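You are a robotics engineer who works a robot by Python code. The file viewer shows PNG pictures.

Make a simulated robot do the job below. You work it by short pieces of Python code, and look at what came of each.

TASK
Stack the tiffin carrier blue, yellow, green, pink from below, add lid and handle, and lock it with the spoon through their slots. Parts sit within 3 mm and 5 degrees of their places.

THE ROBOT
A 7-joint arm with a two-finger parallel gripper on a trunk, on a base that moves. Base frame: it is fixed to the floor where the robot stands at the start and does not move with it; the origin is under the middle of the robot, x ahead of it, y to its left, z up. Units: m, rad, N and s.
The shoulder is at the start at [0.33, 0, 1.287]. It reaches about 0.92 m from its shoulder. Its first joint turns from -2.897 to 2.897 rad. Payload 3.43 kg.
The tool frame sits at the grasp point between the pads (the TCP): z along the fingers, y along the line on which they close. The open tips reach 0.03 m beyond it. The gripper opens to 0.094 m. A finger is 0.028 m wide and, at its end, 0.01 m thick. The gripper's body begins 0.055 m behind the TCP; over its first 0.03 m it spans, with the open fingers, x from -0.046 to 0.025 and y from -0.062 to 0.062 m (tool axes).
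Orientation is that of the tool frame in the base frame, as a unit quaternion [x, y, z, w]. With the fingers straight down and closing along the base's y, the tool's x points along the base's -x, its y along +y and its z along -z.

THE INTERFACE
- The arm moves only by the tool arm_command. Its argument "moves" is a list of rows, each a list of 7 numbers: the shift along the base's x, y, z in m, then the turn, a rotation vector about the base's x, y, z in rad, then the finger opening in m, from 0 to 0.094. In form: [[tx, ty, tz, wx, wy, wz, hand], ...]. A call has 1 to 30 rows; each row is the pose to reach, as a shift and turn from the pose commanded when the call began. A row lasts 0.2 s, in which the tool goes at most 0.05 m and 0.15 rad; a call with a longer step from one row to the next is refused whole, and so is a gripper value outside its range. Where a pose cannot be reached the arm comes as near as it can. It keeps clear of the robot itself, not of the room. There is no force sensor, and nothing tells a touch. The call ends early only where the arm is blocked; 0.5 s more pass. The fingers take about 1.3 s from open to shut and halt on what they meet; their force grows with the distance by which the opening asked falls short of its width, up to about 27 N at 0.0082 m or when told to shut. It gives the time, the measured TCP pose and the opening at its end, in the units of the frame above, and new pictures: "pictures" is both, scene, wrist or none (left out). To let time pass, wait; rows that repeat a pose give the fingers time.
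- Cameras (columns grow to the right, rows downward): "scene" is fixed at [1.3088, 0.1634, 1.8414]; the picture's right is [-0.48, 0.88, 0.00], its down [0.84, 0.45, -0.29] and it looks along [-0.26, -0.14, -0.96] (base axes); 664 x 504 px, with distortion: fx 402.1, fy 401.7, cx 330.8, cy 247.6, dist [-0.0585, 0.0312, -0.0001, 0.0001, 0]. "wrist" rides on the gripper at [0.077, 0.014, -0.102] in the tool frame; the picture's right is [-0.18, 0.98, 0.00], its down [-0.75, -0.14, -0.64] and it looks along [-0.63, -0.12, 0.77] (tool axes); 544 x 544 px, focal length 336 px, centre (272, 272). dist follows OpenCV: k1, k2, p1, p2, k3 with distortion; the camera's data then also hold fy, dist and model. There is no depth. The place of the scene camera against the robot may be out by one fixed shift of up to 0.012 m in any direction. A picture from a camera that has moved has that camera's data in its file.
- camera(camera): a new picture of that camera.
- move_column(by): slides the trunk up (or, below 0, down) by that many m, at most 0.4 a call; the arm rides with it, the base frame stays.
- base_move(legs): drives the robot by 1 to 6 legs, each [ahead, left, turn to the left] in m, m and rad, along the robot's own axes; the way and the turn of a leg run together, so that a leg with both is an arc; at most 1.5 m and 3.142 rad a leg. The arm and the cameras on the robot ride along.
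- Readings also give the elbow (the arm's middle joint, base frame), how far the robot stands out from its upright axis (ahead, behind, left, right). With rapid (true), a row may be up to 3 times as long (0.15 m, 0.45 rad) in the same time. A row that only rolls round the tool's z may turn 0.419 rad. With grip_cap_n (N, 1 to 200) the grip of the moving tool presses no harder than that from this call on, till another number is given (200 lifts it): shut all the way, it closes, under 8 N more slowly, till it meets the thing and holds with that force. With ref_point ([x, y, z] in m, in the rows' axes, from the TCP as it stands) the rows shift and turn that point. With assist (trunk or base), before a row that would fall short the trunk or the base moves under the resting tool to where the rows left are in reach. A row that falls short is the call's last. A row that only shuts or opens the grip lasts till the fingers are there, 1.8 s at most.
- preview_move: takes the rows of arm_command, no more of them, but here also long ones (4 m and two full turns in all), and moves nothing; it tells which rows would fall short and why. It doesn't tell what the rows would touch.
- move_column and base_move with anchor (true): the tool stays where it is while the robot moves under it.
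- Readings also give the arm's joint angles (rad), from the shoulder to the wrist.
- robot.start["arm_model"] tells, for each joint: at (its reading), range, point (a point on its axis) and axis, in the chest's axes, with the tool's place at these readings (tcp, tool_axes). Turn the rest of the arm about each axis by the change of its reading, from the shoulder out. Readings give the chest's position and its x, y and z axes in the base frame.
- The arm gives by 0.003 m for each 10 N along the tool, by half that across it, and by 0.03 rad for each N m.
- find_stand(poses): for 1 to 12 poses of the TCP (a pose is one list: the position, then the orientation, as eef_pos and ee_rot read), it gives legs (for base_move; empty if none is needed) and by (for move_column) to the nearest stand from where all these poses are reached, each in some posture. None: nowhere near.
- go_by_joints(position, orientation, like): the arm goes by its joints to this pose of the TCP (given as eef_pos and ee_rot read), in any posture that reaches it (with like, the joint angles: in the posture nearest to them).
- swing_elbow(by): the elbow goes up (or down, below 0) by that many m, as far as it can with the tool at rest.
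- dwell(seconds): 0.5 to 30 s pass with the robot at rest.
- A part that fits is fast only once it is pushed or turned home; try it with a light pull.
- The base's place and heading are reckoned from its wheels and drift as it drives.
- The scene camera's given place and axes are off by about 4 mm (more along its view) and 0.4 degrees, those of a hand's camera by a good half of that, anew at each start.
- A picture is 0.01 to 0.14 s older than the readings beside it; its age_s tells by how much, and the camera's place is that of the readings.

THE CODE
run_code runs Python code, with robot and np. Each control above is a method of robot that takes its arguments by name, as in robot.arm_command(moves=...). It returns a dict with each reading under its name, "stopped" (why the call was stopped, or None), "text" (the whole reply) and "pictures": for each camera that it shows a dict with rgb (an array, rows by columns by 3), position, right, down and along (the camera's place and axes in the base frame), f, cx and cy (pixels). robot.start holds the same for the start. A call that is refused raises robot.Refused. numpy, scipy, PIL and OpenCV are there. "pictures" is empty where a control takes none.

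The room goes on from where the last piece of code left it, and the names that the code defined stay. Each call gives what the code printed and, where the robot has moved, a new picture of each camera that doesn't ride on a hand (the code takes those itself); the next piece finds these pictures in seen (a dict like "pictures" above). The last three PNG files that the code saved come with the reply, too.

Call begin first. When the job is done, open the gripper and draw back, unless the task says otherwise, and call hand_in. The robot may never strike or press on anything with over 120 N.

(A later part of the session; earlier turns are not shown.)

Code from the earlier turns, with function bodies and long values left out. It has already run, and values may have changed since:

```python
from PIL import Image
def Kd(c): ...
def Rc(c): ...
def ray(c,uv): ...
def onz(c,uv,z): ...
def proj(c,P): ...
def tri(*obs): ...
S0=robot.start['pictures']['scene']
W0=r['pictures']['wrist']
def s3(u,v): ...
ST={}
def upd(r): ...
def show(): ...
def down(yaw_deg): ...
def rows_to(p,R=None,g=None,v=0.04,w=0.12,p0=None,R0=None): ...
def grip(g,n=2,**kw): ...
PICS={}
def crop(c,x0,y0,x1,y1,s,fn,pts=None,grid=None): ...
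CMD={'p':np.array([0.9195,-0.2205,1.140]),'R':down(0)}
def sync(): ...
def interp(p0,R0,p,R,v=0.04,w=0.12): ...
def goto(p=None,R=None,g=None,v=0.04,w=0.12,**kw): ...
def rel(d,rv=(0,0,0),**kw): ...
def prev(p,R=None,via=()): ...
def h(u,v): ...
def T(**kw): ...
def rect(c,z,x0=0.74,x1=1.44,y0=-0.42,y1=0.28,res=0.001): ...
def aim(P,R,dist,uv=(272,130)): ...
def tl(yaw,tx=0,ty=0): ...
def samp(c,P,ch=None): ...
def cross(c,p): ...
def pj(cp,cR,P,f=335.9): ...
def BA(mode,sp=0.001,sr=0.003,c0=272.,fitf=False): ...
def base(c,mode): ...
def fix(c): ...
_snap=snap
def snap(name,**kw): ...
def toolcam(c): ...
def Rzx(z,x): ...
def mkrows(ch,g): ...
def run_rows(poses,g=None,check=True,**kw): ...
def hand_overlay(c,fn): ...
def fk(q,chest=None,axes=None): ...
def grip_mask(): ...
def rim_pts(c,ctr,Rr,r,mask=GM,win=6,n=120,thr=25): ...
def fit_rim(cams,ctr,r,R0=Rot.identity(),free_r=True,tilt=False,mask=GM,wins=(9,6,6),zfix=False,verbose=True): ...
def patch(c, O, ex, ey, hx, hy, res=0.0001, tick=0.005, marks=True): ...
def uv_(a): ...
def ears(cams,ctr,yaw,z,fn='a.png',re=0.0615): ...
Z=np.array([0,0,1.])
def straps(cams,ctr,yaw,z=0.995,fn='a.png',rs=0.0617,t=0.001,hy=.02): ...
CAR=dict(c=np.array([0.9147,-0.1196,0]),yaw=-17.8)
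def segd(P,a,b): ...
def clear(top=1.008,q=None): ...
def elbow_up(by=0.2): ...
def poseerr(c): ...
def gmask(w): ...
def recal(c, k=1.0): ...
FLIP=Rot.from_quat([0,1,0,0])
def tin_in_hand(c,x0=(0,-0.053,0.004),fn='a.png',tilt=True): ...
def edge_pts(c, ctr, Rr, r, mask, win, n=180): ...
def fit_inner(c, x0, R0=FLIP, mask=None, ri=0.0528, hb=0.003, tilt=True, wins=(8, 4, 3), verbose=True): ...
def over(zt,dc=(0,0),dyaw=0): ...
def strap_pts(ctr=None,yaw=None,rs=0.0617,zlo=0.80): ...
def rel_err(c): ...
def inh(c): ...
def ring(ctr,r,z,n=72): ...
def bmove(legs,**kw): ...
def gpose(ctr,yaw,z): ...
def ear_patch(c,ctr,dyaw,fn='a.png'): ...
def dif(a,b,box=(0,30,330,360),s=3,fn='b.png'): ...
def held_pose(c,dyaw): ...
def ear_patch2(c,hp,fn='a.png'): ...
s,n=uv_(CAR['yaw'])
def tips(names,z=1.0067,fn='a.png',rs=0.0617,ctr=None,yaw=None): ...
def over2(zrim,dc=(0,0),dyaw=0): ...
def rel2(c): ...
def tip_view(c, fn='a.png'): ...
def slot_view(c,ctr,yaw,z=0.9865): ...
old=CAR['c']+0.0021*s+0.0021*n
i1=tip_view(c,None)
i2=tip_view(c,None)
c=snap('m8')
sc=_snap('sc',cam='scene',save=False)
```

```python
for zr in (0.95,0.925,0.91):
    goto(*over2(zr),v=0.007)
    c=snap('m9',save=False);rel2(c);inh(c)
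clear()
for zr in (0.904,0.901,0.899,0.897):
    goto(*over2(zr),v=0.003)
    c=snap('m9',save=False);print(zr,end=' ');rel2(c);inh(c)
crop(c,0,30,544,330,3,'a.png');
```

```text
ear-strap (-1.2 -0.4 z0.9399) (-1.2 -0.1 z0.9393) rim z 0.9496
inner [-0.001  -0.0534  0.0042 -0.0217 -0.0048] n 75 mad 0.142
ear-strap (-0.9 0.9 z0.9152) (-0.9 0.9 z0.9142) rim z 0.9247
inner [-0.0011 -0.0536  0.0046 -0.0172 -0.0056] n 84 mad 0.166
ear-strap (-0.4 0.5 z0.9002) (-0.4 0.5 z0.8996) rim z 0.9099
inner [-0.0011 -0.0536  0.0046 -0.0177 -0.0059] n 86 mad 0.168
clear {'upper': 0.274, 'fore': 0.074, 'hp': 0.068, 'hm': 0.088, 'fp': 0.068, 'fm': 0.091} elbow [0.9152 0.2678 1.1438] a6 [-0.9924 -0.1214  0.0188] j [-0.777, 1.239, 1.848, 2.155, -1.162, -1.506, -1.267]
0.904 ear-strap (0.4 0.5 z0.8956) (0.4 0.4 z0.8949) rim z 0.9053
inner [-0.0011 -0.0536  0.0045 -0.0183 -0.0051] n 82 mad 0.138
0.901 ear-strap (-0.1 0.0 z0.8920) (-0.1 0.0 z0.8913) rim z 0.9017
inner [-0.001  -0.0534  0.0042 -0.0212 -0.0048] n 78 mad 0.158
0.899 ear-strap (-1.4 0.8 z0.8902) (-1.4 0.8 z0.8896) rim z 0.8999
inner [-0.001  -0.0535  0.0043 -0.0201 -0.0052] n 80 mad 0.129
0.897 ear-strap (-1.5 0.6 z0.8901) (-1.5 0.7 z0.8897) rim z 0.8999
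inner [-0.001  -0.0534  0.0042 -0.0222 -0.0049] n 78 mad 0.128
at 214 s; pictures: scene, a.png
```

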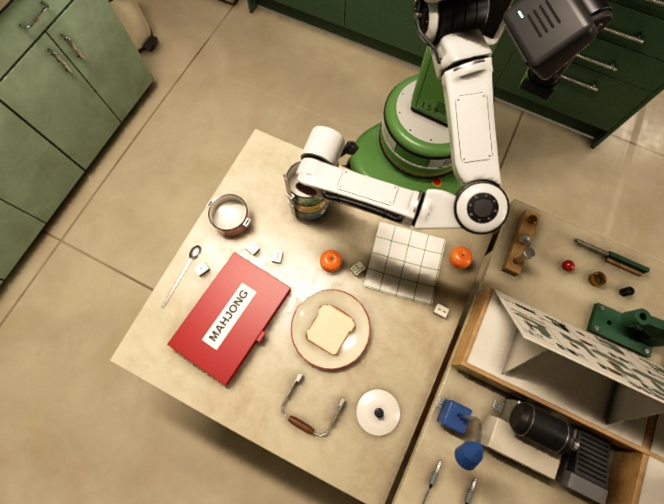

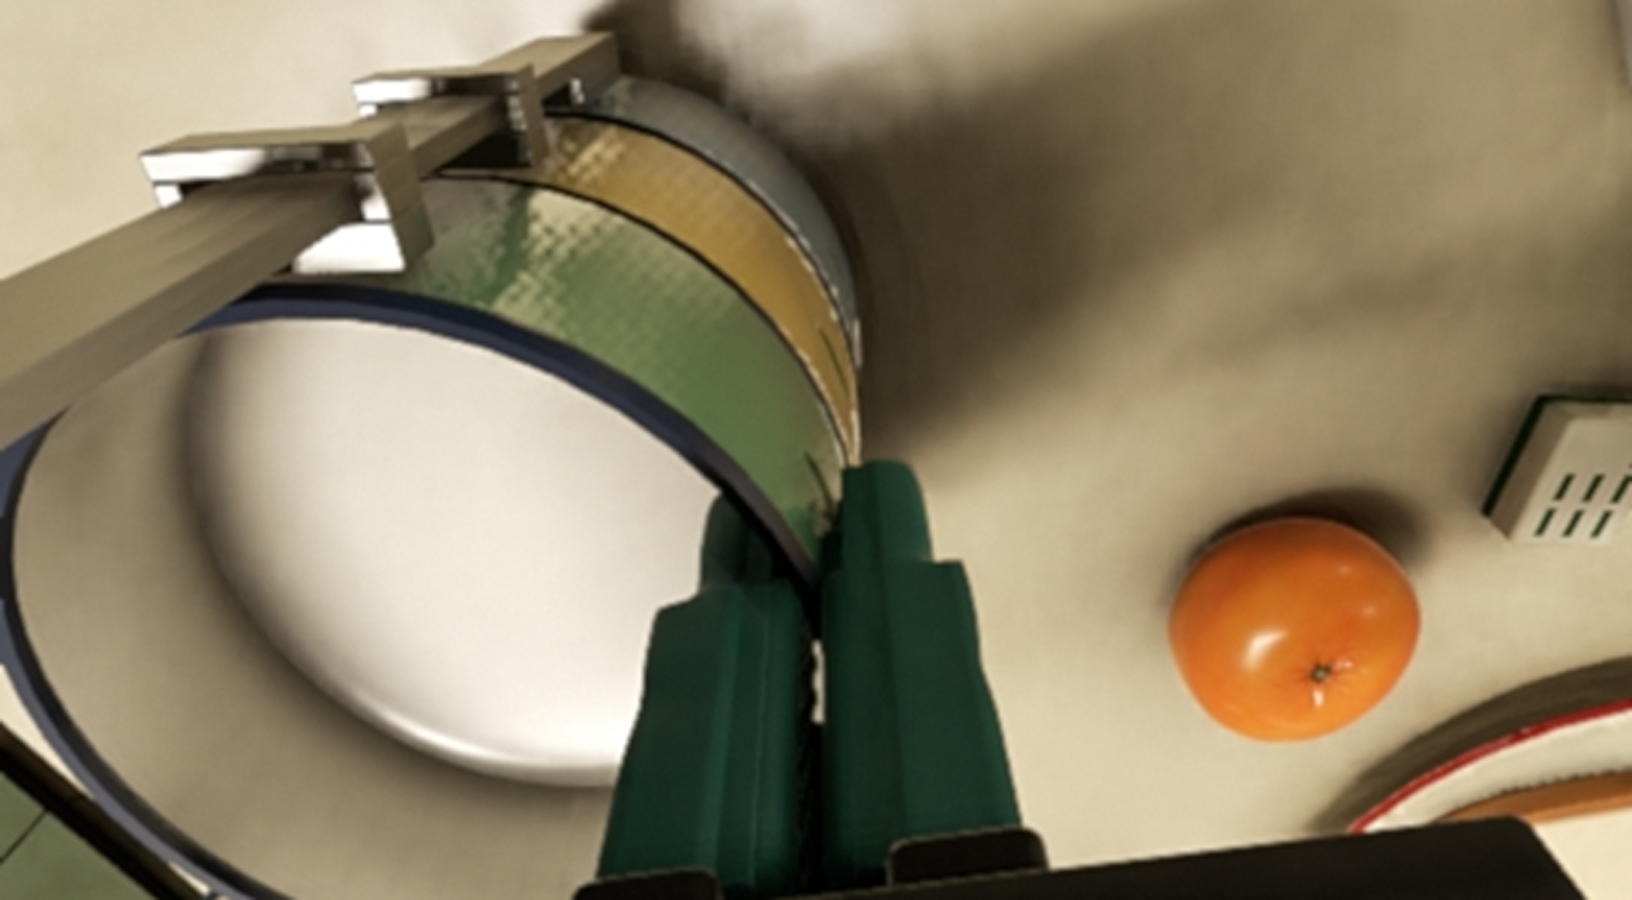

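```python
goto(*over2(0.8995),v=0.003)
grip(0.022)
goto(*over2(0.95),v=0.012)
goto(*over2(1.08),v=0.03)
grip(0.094)
c=snap('t1');poseerr(c)
goto([1.09,-0.27,1.08],down(-50));c=snap('p0',save=False);clear()
goto([1.10,-0.295,1.05],down(-89));elbow_up(0.15);clear()
goto([1.10,-0.295,0.93]);clear()
c=snap('p1');poseerr(c)
xp=fit_rim([PICS['p0'],PICS['p1']],[1.063,-0.298,0.794],0.054,free_r=False,zfix=True)
ears([PICS[k] for k in ['p0','p1']],xp,91,0.789)
```

```text
true-cmd [ 0.0002 -0.     -0.0029] [ 0.0011  0.0047 -0.0003]
clear {'upper': 0.236, 'fore': 0.226, 'hp': 0.273, 'hm': 0.281, 'fp': 0.233, 'fm': 0.248} elbow [1.0091 0.0462 1.2614] a6 [-0.9467 -0.3221 -0.0026] j [-0.096, 1.529, 1.482, 1.326, -1.506, -1.653, -0.374]
swing: err [-0.0017  0.0008  0.0002] [ 0.0014 -0.0014 -0.0005]
clear {'upper': 0.288, 'fore': 0.254, 'hp': 0.268, 'hm': 0.27, 'fp': 0.266, 'fm': 0.283} elbow [ 0.9796 -0.0221  1.4015] a6 [-0.8605 -0.5096 -0.0013] j [0.131, 1.991, 2.374, 1.281, -2.309, -1.031, 0.517]
clear {'upper': 0.23, 'fore': 0.16, 'hp': 0.185, 'hm': 0.192, 'fp': 0.163, 'fm': 0.193} elbow [ 1.0036 -0.0185  1.2817] a6 [-0.9078 -0.4194 -0.0006] j [0.098, 1.649, 2.178, 1.141, -1.93, -1.065, 0.415]
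true-cmd [ 0.001  -0.0014 -0.0025] [ 0.0011 -0.0002  0.0009]
rim [ 1.063  -0.2982  0.794   0.054  -0.      0.    ] n [49, 52] mad 0.27146094679027316
at 229 s; pictures: scene, t1.png, p1.png, a.png
```

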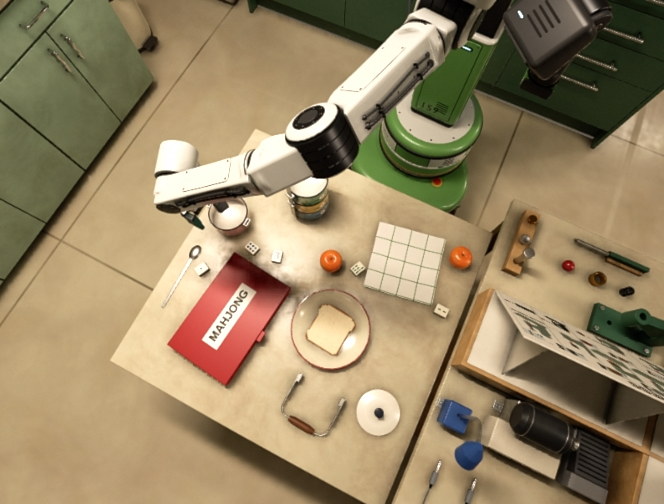

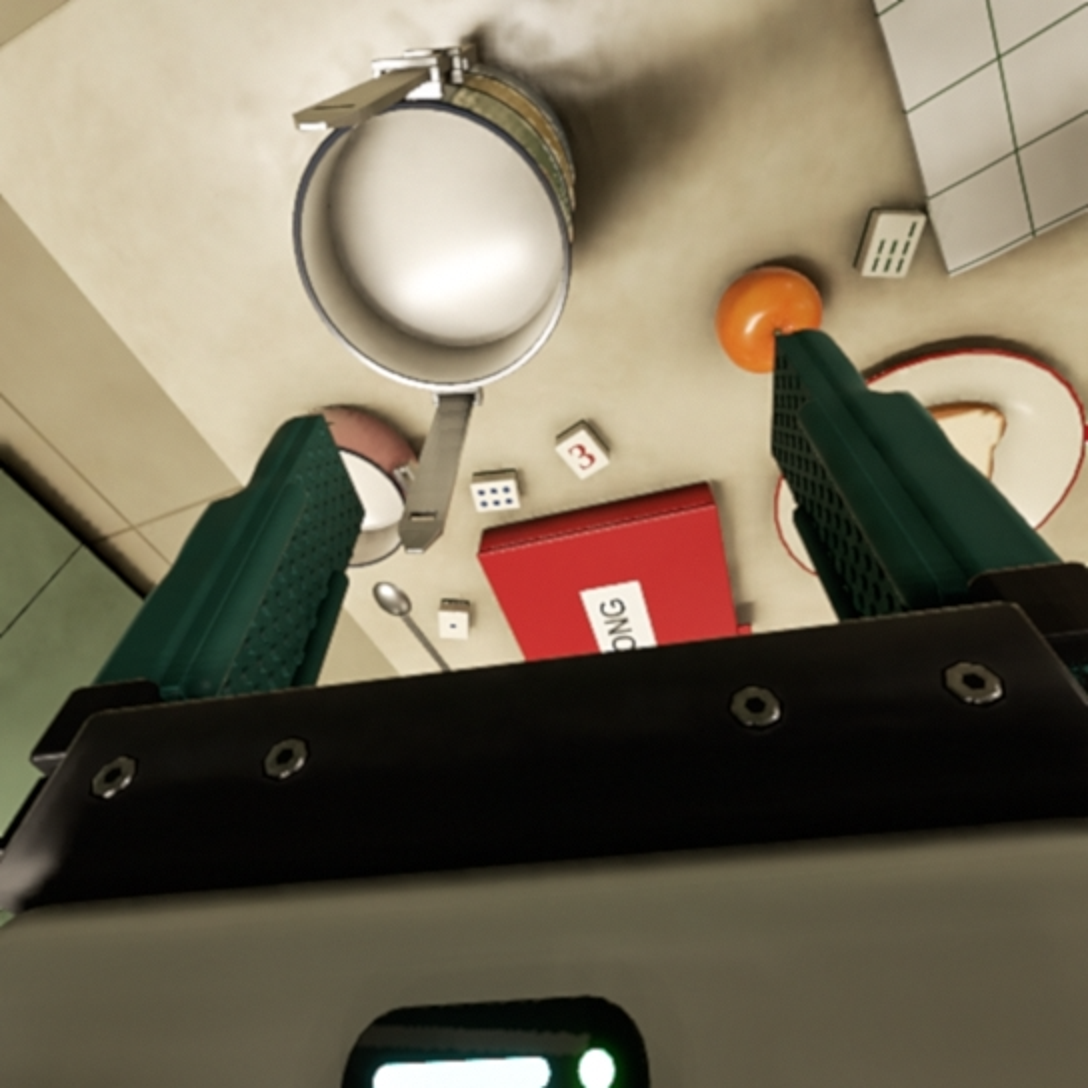

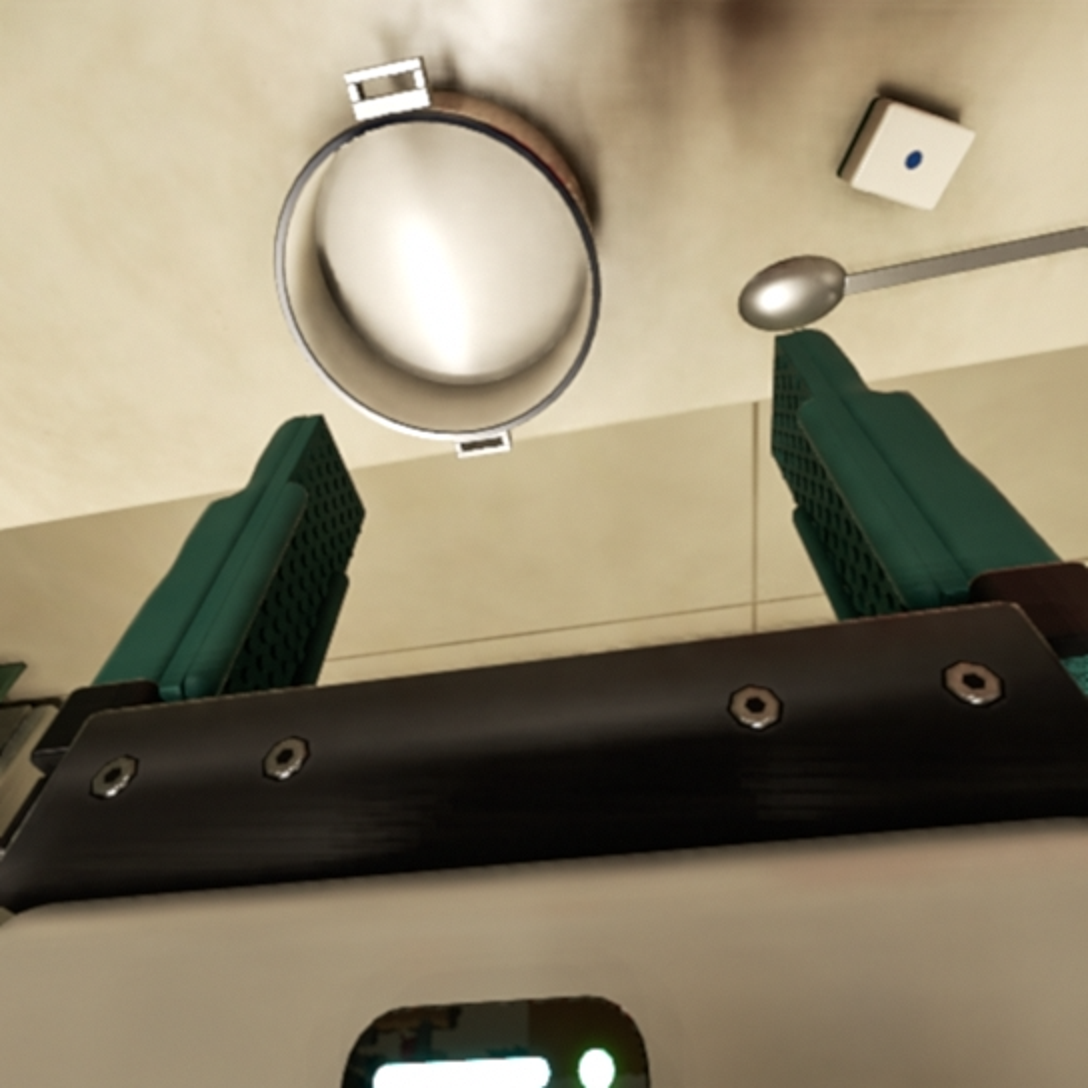

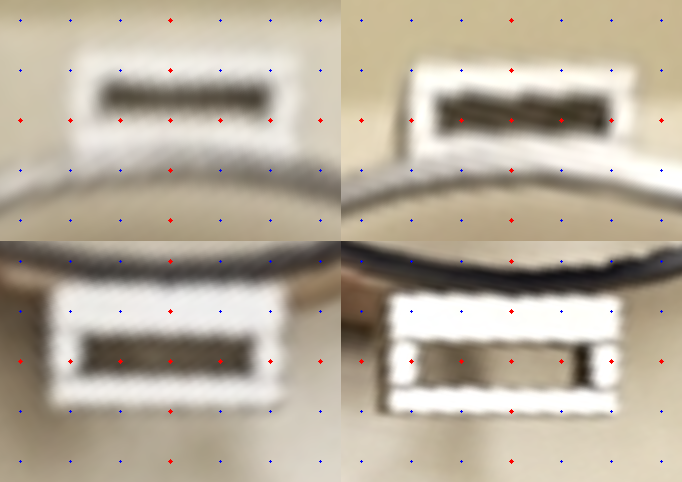

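```python
recal(PICS['p1'],0.7)
xp[:2]=[1.0627,-0.2984];PY=-89.85
goto(*gpose(xp,PY,0.87),g=0.03,v=0.02);elbow_up(0.08);clear()
goto(*gpose(xp,PY,0.82),v=0.015);clear()
c=snap('p2',save=False);poseerr(c);recal(c,0.6)
goto(*gpose(xp,PY,0.798),v=0.008);clear()
c=snap('p3');poseerr(c);x=inh(c)
```

```text
swing: err [-0.0016  0.0005  0.002 ] [0.0028 0.0028 0.003 ]
clear {'upper': 0.217, 'fore': 0.139, 'hp': 0.174, 'hm': 0.176, 'fp': 0.146, 'fm': 0.168} elbow [ 0.991  -0.0635  1.2764] a6 [-0.8137 -0.5813 -0.0006] j [0.248, 1.667, 2.559, 1.033, -2.318, -0.846, 0.614]
clear {'upper': 0.163, 'fore': 0.102, 'hp': 0.163, 'hm': 0.165, 'fp': 0.107, 'fm': 0.129} elbow [ 0.9875 -0.0603  1.2186] a6 [-0.8214 -0.5702  0.0003] j [0.234, 1.503, 2.436, 0.894, -2.15, -0.887, 0.604]
true-cmd [-0.0019  0.0008  0.0015] [0.0029 0.0032 0.0032]
clear {'upper': 0.136, 'fore': 0.086, 'hp': 0.165, 'hm': 0.167, 'fp': 0.09, 'fm': 0.11} elbow [ 0.9823 -0.0599  1.1896] a6 [-0.8119 -0.5837  0.001 ] j [0.227, 1.417, 2.346, 0.806, -2.053, -0.923, 0.627]
true-cmd [ 0.0002  0.0001 -0.0001] [ 0.001   0.002  -0.0056]
inner [-0.0004 -0.0532  0.0018 -0.0061  0.0029] n 112 mad 0.176
at 235 s; pictures: scene, p3.png
```

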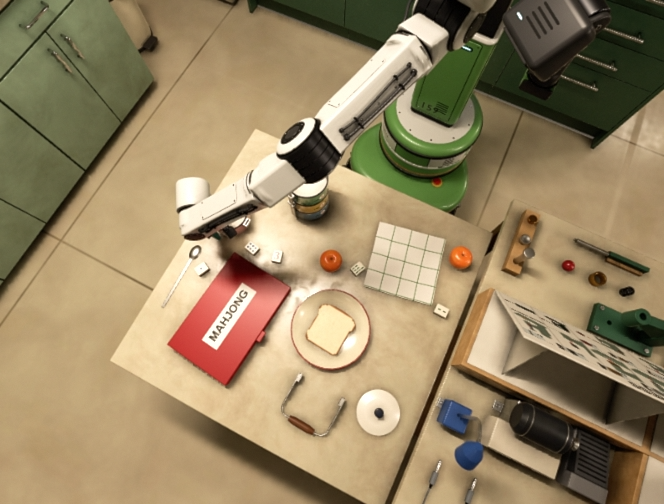

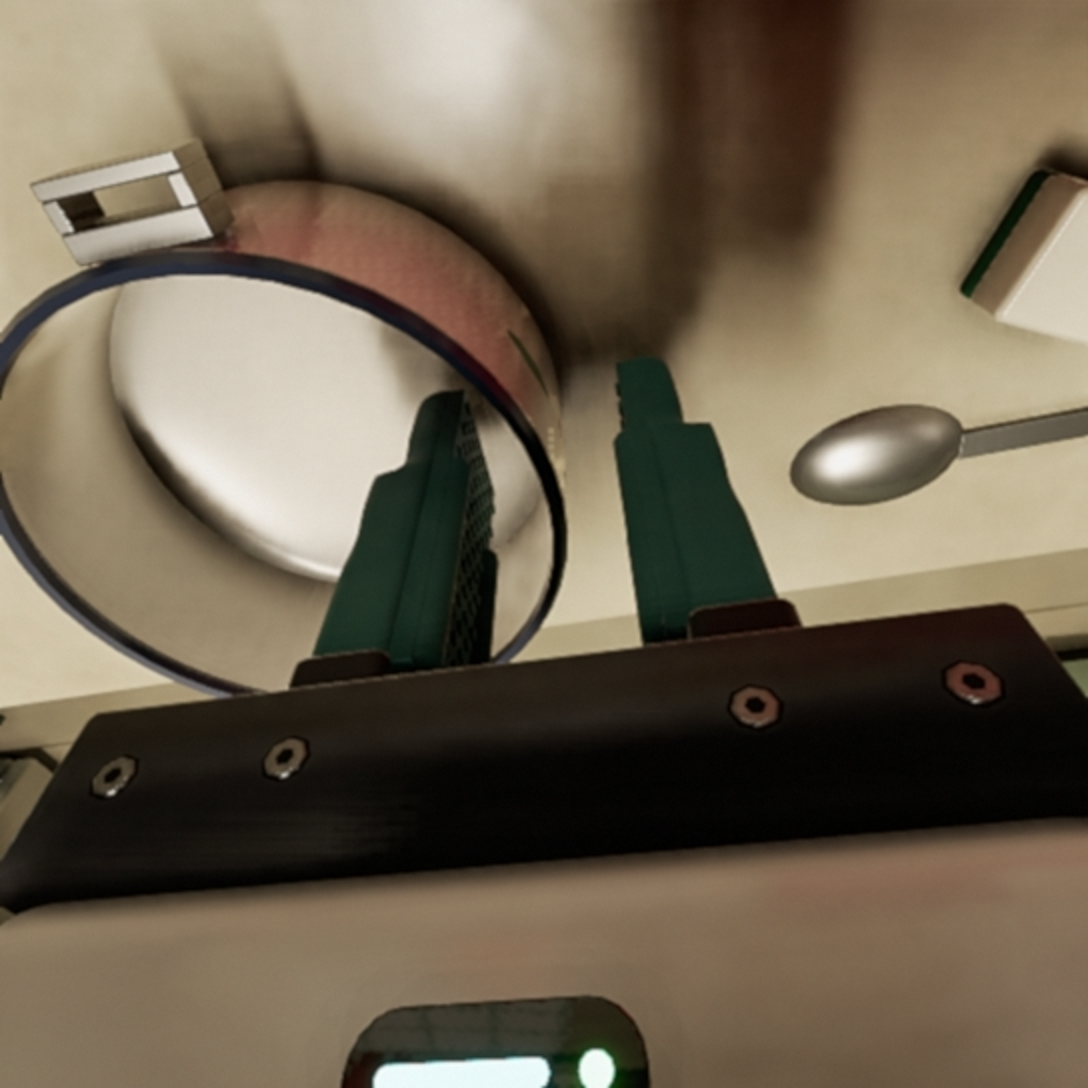

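```python
grip(0.012);grip(0.0);print(ST['w'])
rel([0,0,0.04],v=0.012);clear()
rel([0,0,0.06],v=0.025);clear()
goto([CMD['p'][0],CMD['p'][1],1.095],v=0.03);clear()
hp=(np.array([0,-0.0524,0.002]),FLIP)
goto(*over2(1.085),v=0.025,w=0.1)
c=snap('q0');poseerr(c);recal(c,0.6)
hp=held_pose(c,0.5);print(hp[0]);ear_patch2(c,hp)
Image.fromarray(slot_view(c,CAR['c'],CAR['yaw'])).save('b.png')
```

```text
0.0073
clear {'upper': 0.164, 'fore': 0.105, 'hp': 0.161, 'hm': 0.166, 'fp': 0.107, 'fm': 0.132} elbow [ 0.9914 -0.0401  1.2118] a6 [-0.8584 -0.5129 -0.0032] j [0.161, 1.461, 2.217, 0.915, -1.904, -0.998, 0.545]
clear {'upper': 0.209, 'fore': 0.142, 'hp': 0.175, 'hm': 0.183, 'fp': 0.143, 'fm': 0.173} elbow [ 1.0004 -0.0221  1.2524] a6 [-0.8828 -0.4695 -0.0054] j [0.106, 1.566, 2.161, 1.038, -1.888, -1.066, 0.49]
clear {'upper': 0.279, 'fore': 0.288, 'hp': 0.312, 'hm': 0.317, 'fp': 0.295, 'fm': 0.313} elbow [0.9933 0.0033 1.3695] a6 [-0.8886 -0.4586 -0.0017] j [0.03, 1.871, 1.998, 1.171, -2.025, -1.316, 0.48]
true-cmd [0.0006 0.0017 0.0006] [ 0.0031 -0.0012 -0.004 ]
inner [-0.0007 -0.0532  0.0037  0.0137  0.0071] n 79 mad 0.128
[-0.0003 -0.0525  0.0025]
at 245 s; pictures: scene, q0.png, a.png, b.png
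```

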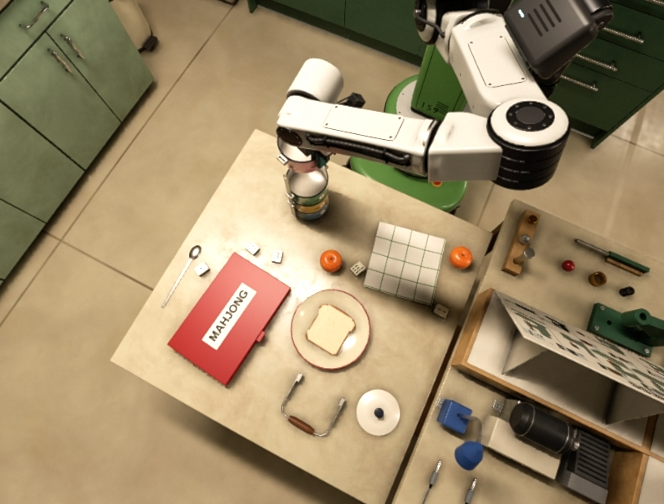

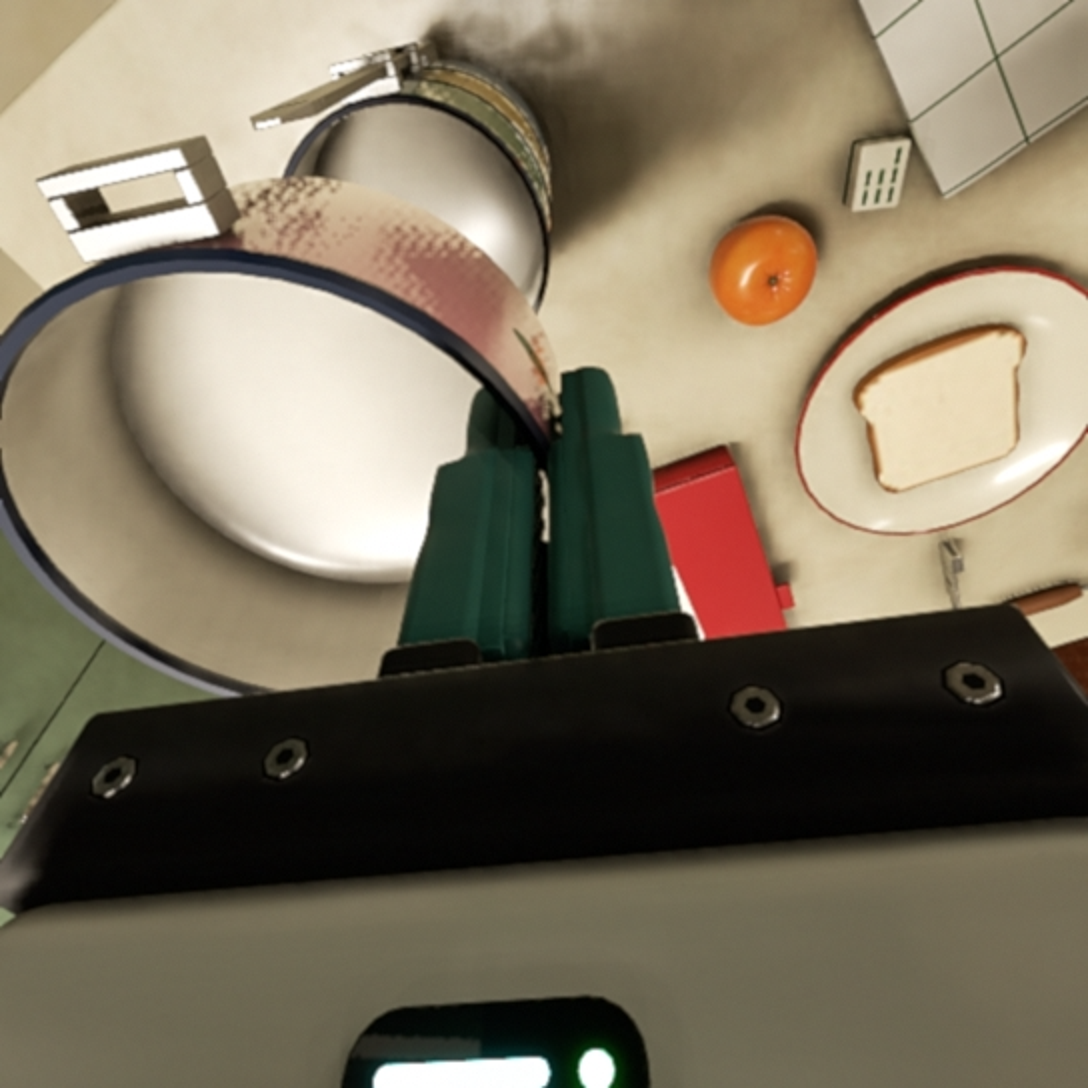

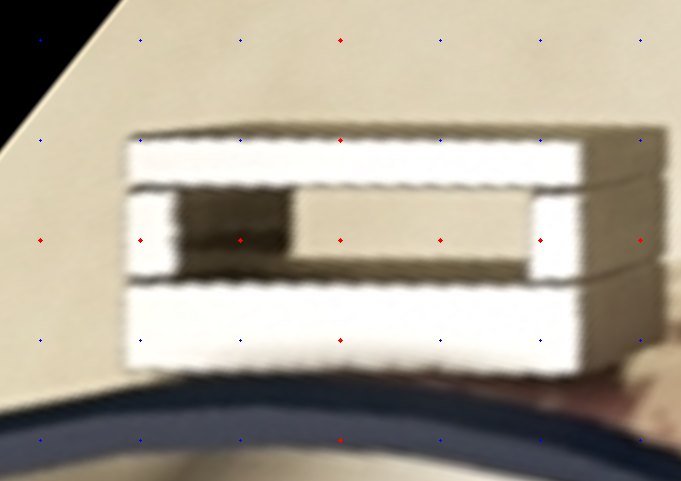

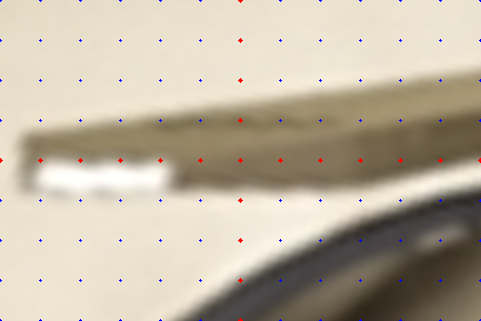

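```python
hp=held_pose(c,-0.15)
goto(*over2(1.04),v=0.01)
c=snap('q1',save=False);rel2(c);poseerr(c);recal(c,0.5)
goto(*over2(1.024),v=0.004)
c=snap('q2',save=False);rel2(c);poseerr(c);tip_view(c);inh(c);clear()
```

```text
inner [-0.0007 -0.0532  0.0037  0.0137  0.0071] n 79 mad 0.128
ear-strap (-1.4 -0.2 z1.0308) (-1.4 0.0 z1.0305) rim z 1.0406
true-cmd [-0.0014  0.0003  0.0007] [0.0019 0.0014 0.0015]
ear-strap (0.9 0.9 z1.0139) (0.9 1.3 z1.0136) rim z 1.0237
true-cmd [ 0.0011  0.0008 -0.0002] [0.0012 0.0022 0.0027]
inner [-0.0007 -0.0532  0.0037  0.0132  0.0072] n 79 mad 0.131
clear {'upper': 0.31, 'fore': 0.176, 'hp': 0.18, 'hm': 0.187, 'fp': 0.18, 'fm': 0.189} elbow [0.9544 0.2399 1.3403] a6 [-0.9999  0.0061 -0.0052] j [-0.644, 1.772, 1.84, 2.229, -1.564, -1.236, -1.269]
at 249 s; pictures: scene, a.png
```

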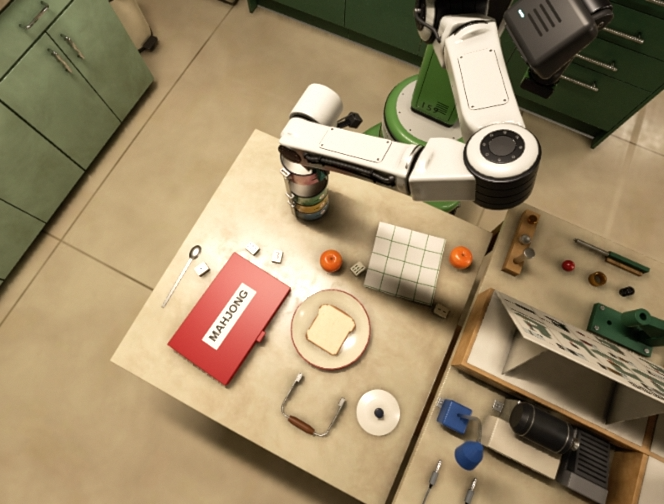

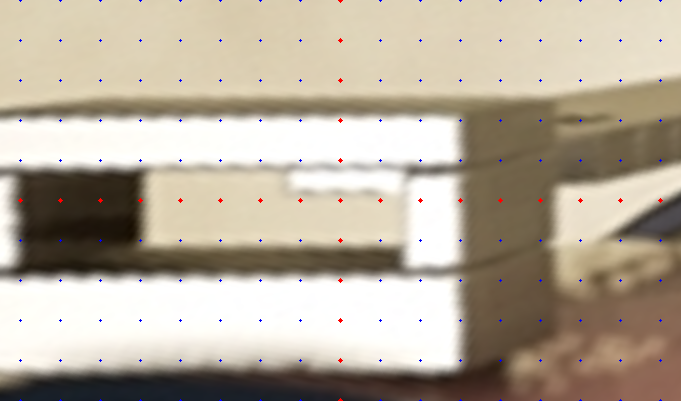

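```python
CMD['p']=CMD['p']+0.0010*s
goto(*over2(1.014),v=0.003)
c=snap('q3',save=False);rel2(c);i1=tip_view(c,None);inh(c)
goto(*over2(1.0),v=0.003)
c=snap('q4',save=False);rel2(c);i2=tip_view(c,None);inh(c)
goto(*over2(0.98),v=0.004)
c=snap('q5');rel2(c);inh(c)
Image.fromarray(np.hstack([i1,i2])).save('a.png')
sc=_snap('sc',cam='scene',save=False)
crop(sc,250,110,370,240,8,'b.png');
```

```text
ear-strap (-1.0 -0.7 z1.0037) (-1.0 -0.6 z1.0034) rim z 1.0135
inner [-0.0007 -0.0532  0.0037  0.0134  0.0069] n 79 mad 0.132
ear-strap (-0.4 -0.5 z0.9912) (-0.4 -0.3 z0.9909) rim z 1.0010
inner [-0.0007 -0.0532  0.0037  0.0132  0.007 ] n 79 mad 0.122
ear-strap (-0.7 -0.6 z0.9704) (-0.7 -0.2 z0.9703) rim z 0.9803
inner [-0.0008 -0.0531  0.0036  0.0122  0.0072] n 79 mad 0.16
at 256 s; pictures: scene, q5.png, a.png, b.png
```

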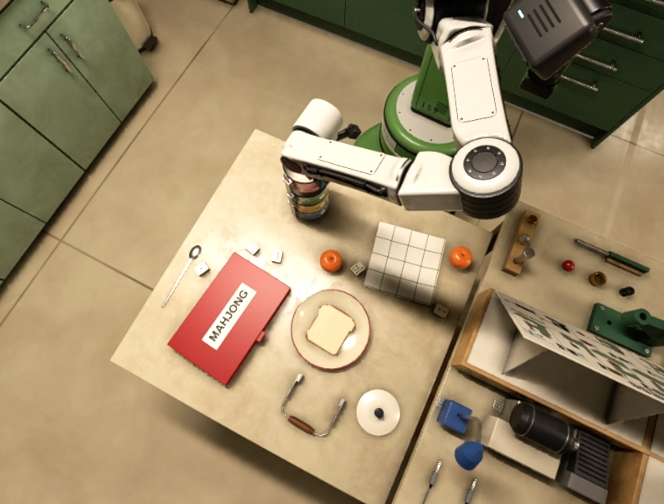

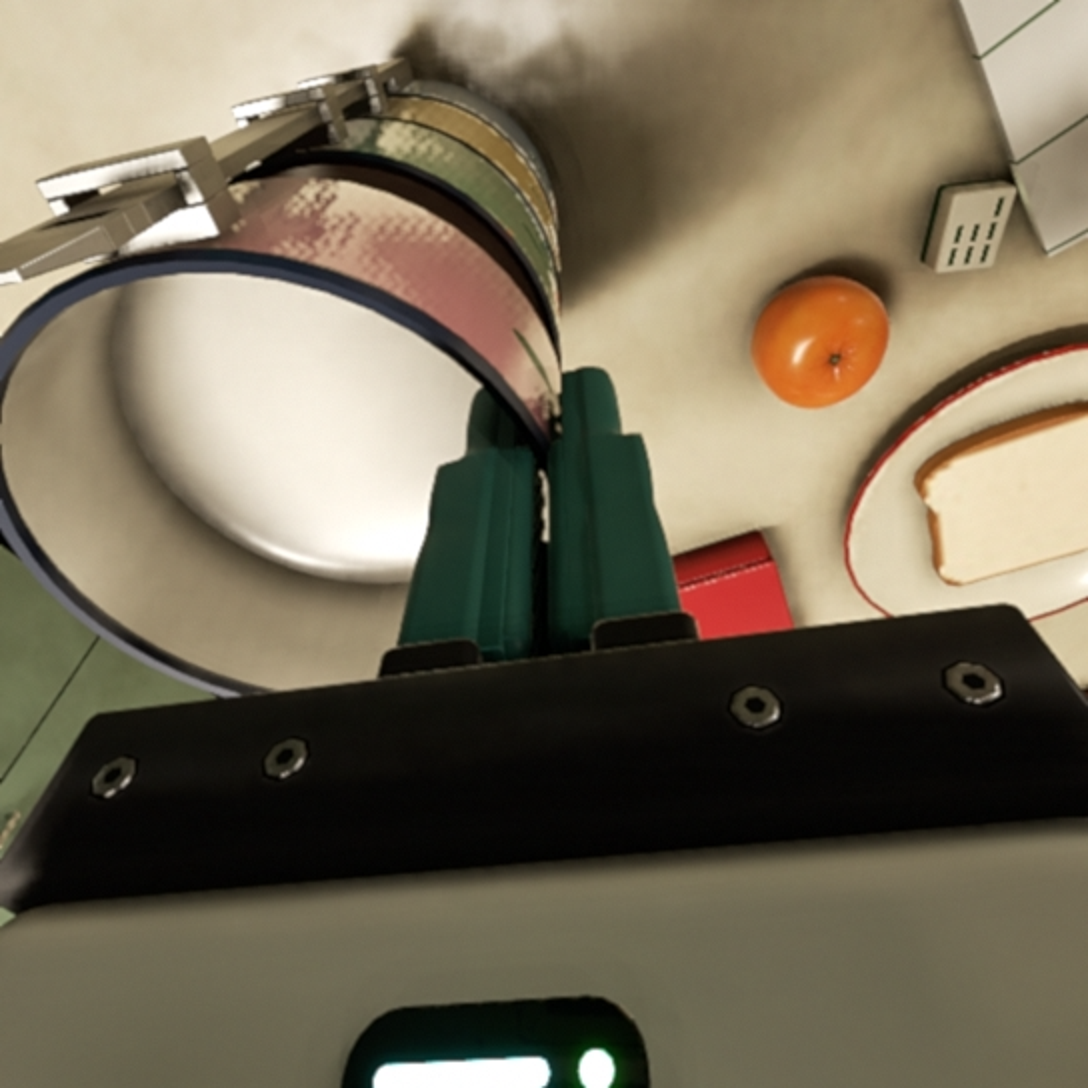

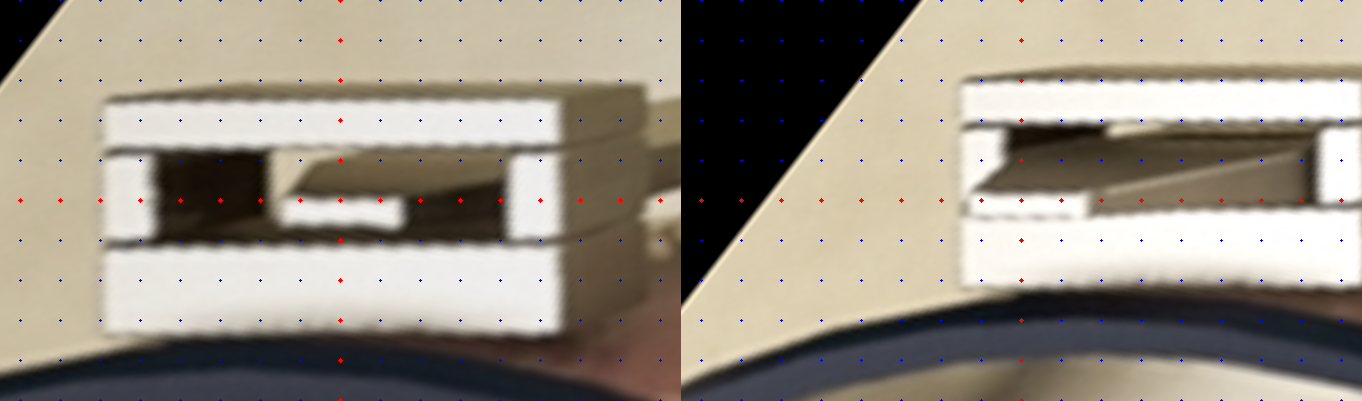

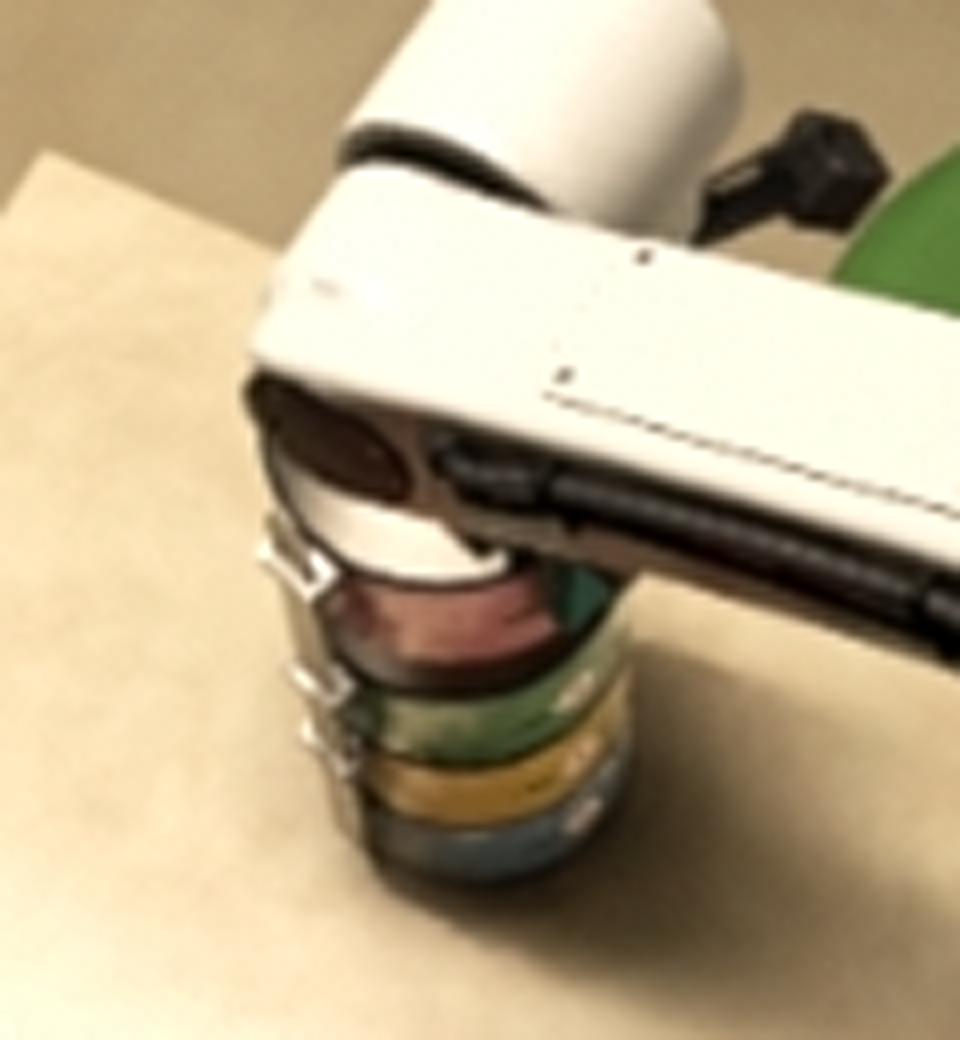

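```python
for zr in (0.962,0.955,0.952,0.950,0.9485):
    goto(*over2(zr,(0.0005,0.0003)),v=0.004)
    c=snap('q6',save=False);print(zr,end=' ');rel2(c);inh(c)
crop(c,0,30,544,330,3,'a.png');
```

```text
0.962 ear-strap (-0.7 -0.8 z0.9518) (-0.7 -0.5 z0.9515) rim z 0.9617
inner [-0.0007 -0.0531  0.0035  0.0116  0.0075] n 80 mad 0.136
0.955 ear-strap (-0.4 -1.0 z0.9451) (-0.4 -0.8 z0.9447) rim z 0.9549
inner [-0.0007 -0.0531  0.0035  0.0119  0.0077] n 79 mad 0.135
0.952 ear-strap (-1.6 -0.9 z0.9420) (-1.7 -0.7 z0.9419) rim z 0.9520
inner [-0.0007 -0.0531  0.0036  0.0122  0.0073] n 79 mad 0.136
err [-0.0033 -0.0006  0.0022] [-0.0022  0.0002  0.0008]
0.95 ear-strap (-1.6 -0.9 z0.9419) (-1.6 -0.7 z0.9418) rim z 0.9519
inner [-0.0007 -0.0531  0.0035  0.012   0.0075] n 79 mad 0.134
err [-0.0032 -0.0006  0.0037] [-0.0022  0.0002  0.0008]
0.9485 ear-strap (-1.5 -1.0 z0.9418) (-1.5 -0.8 z0.9417) rim z 0.9517
inner [-0.0007 -0.0532  0.0036  0.0125  0.0071] n 79 mad 0.127
at 263 s; pictures: scene, a.png
```

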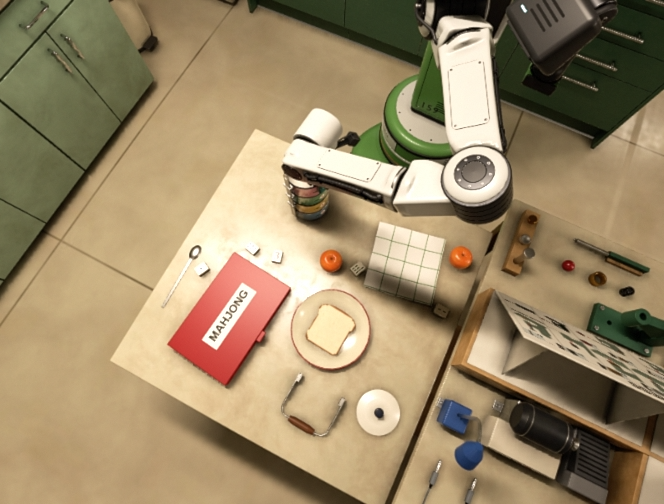

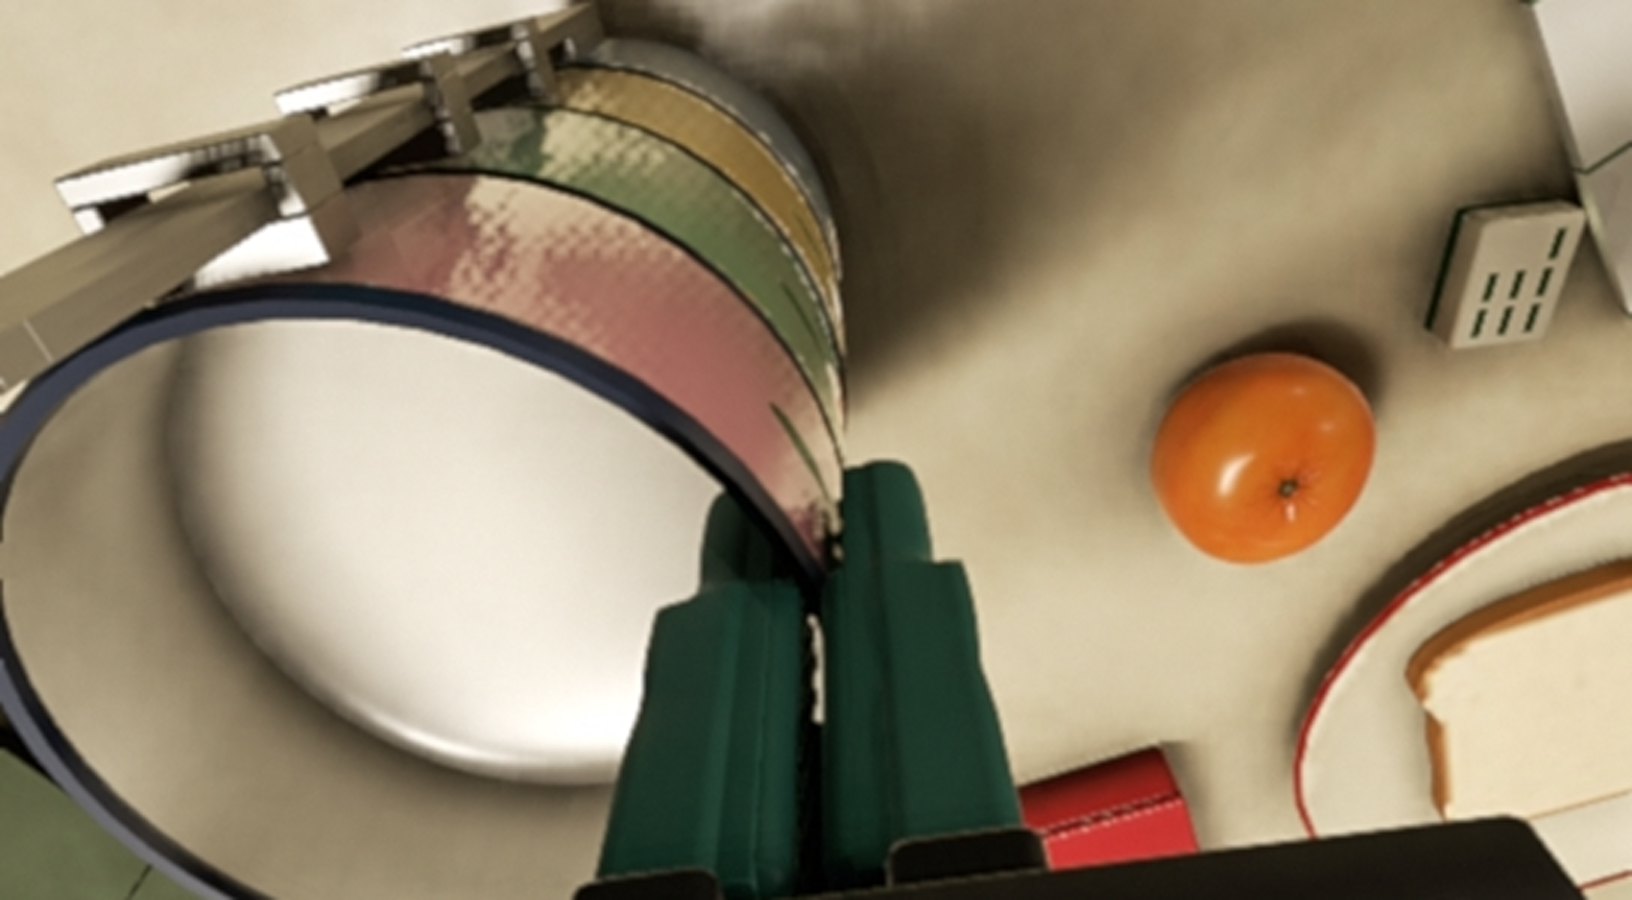

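```python
goto(*over2(0.9515,(-0.0003,0)),v=0.003)
grip(0.022)
goto(*over2(1.0),v=0.012)
goto(*over2(1.085),v=0.03)
grip(0.094)
c=snap('t2');poseerr(c);show()
goto(CAR['c']+Z*1.09-0.01*n,down(60));c=snap('t3',save=False);poseerr(c)
goto(CAR['c']+Z*1.09-0.02*s,down(-18));c=snap('t4',save=False);poseerr(c)
x=fit_rim([PICS[k] for k in ['t2','t3','t4']],[*CAR['c'][:2],0.9505],0.054,free_r=False,tilt=True);print(CAR)
tips(['t2','t3','t4'])
```

```text
err [-0.0032 -0.0013 -0.0039] [-0.0005 -0.002  -0.0012]
true-cmd [-0.0025 -0.0013 -0.0038] [-0.0018  0.0003 -0.0012]
t 269.9 p [ 0.9244 -0.0718  1.0834] q [ 0.154   0.9881 -0.001   0.004 ] w 0.0935 
 j [-0.677, 1.843, 1.723, 2.248, -1.688, -1.283, -1.243] elbow [0.9409, 0.2472, 1.3766] base [0.3055, 0.0578, -0.018] chest [0.6383, 0.0535, 1.283]
true-cmd [-0.0007 -0.0009  0.0009] [ 0.0011  0.0017 -0.0011]
true-cmd [-0.0014 -0.0018  0.0004] [-0.0037 -0.0019 -0.0002]
rim [ 0.9105 -0.1203  0.9512  0.054   0.0158  0.0097] n [53, 102, 75] mad 0.263590154687648
{'c': array([ 0.9115, -0.1208,  0.    ]), 'yaw': -17.8}
at 277 s; pictures: scene, t2.png, a.png
```

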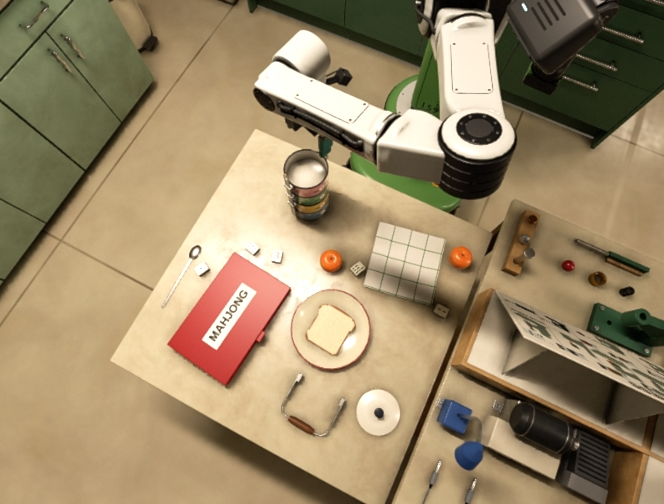

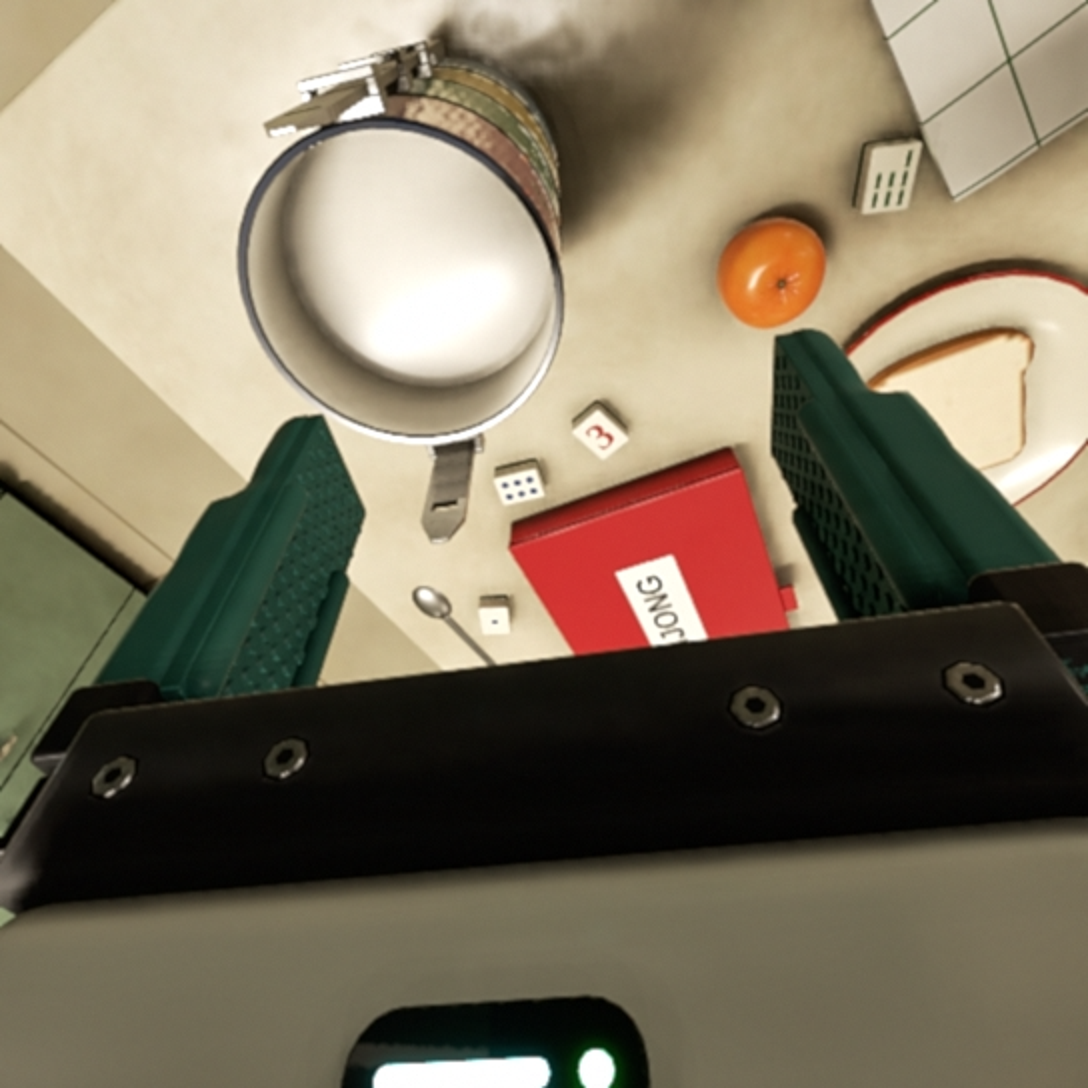

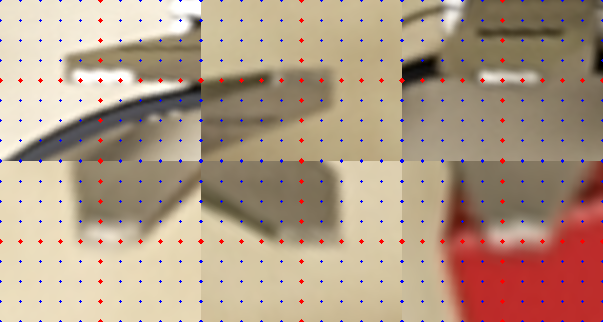

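```python
CAR['c']=CAR['c']-0.0003*s+0.0007*n
print('leg foot',onz(W0,(316,68),0),onz(W0,(308,66),0),onz(W0,(322,62),0),'other leg',onz(W0,(108,122),0))
P=[ring((0,0),r,z,60) for r,z in [(0.2,0.45),(0.2,0.55)]]
crop(S0,340,0,520,190,6,'a.png',proj(S0,np.vstack(P+[np.c_[np.zeros(20),np.zeros(20),np.arange(20)*0.05]])),20)
P=np.array([[x,y,0.2] for x in np.arange(0,0.41,0.05) for y in np.arange(-0.3,0.31,0.05)])
crop(S0,340,0,520,190,6,'b.png',proj(S0,P),20)
print(robot.find_stand(poses=[[1.34,0.317,0.775,0,1,0,0],[1.46,0.16,0.77,0,1,0,0]])['text'])
print(robot.find_stand(poses=[[1.34,0.317,0.775,0,1,0,0],[0.911,-0.12,0.99,0,1,0,0],[0.911,-0.12,1.08,0,1,0,0]])['text'])
```

```text
leg foot [0.7792 0.3672 0.    ] [0.7693 0.3435 0.    ] [0.7667 0.3869 0.    ] other leg [ 0.8075 -0.3441  0.    ]
legs: [[0.3, 0.0, 0.0]]
by: -0.1
legs: [[0.225, 0.075, 0.0]]
by: -0.1
at 277 s; pictures: scene, a.png, b.png
```

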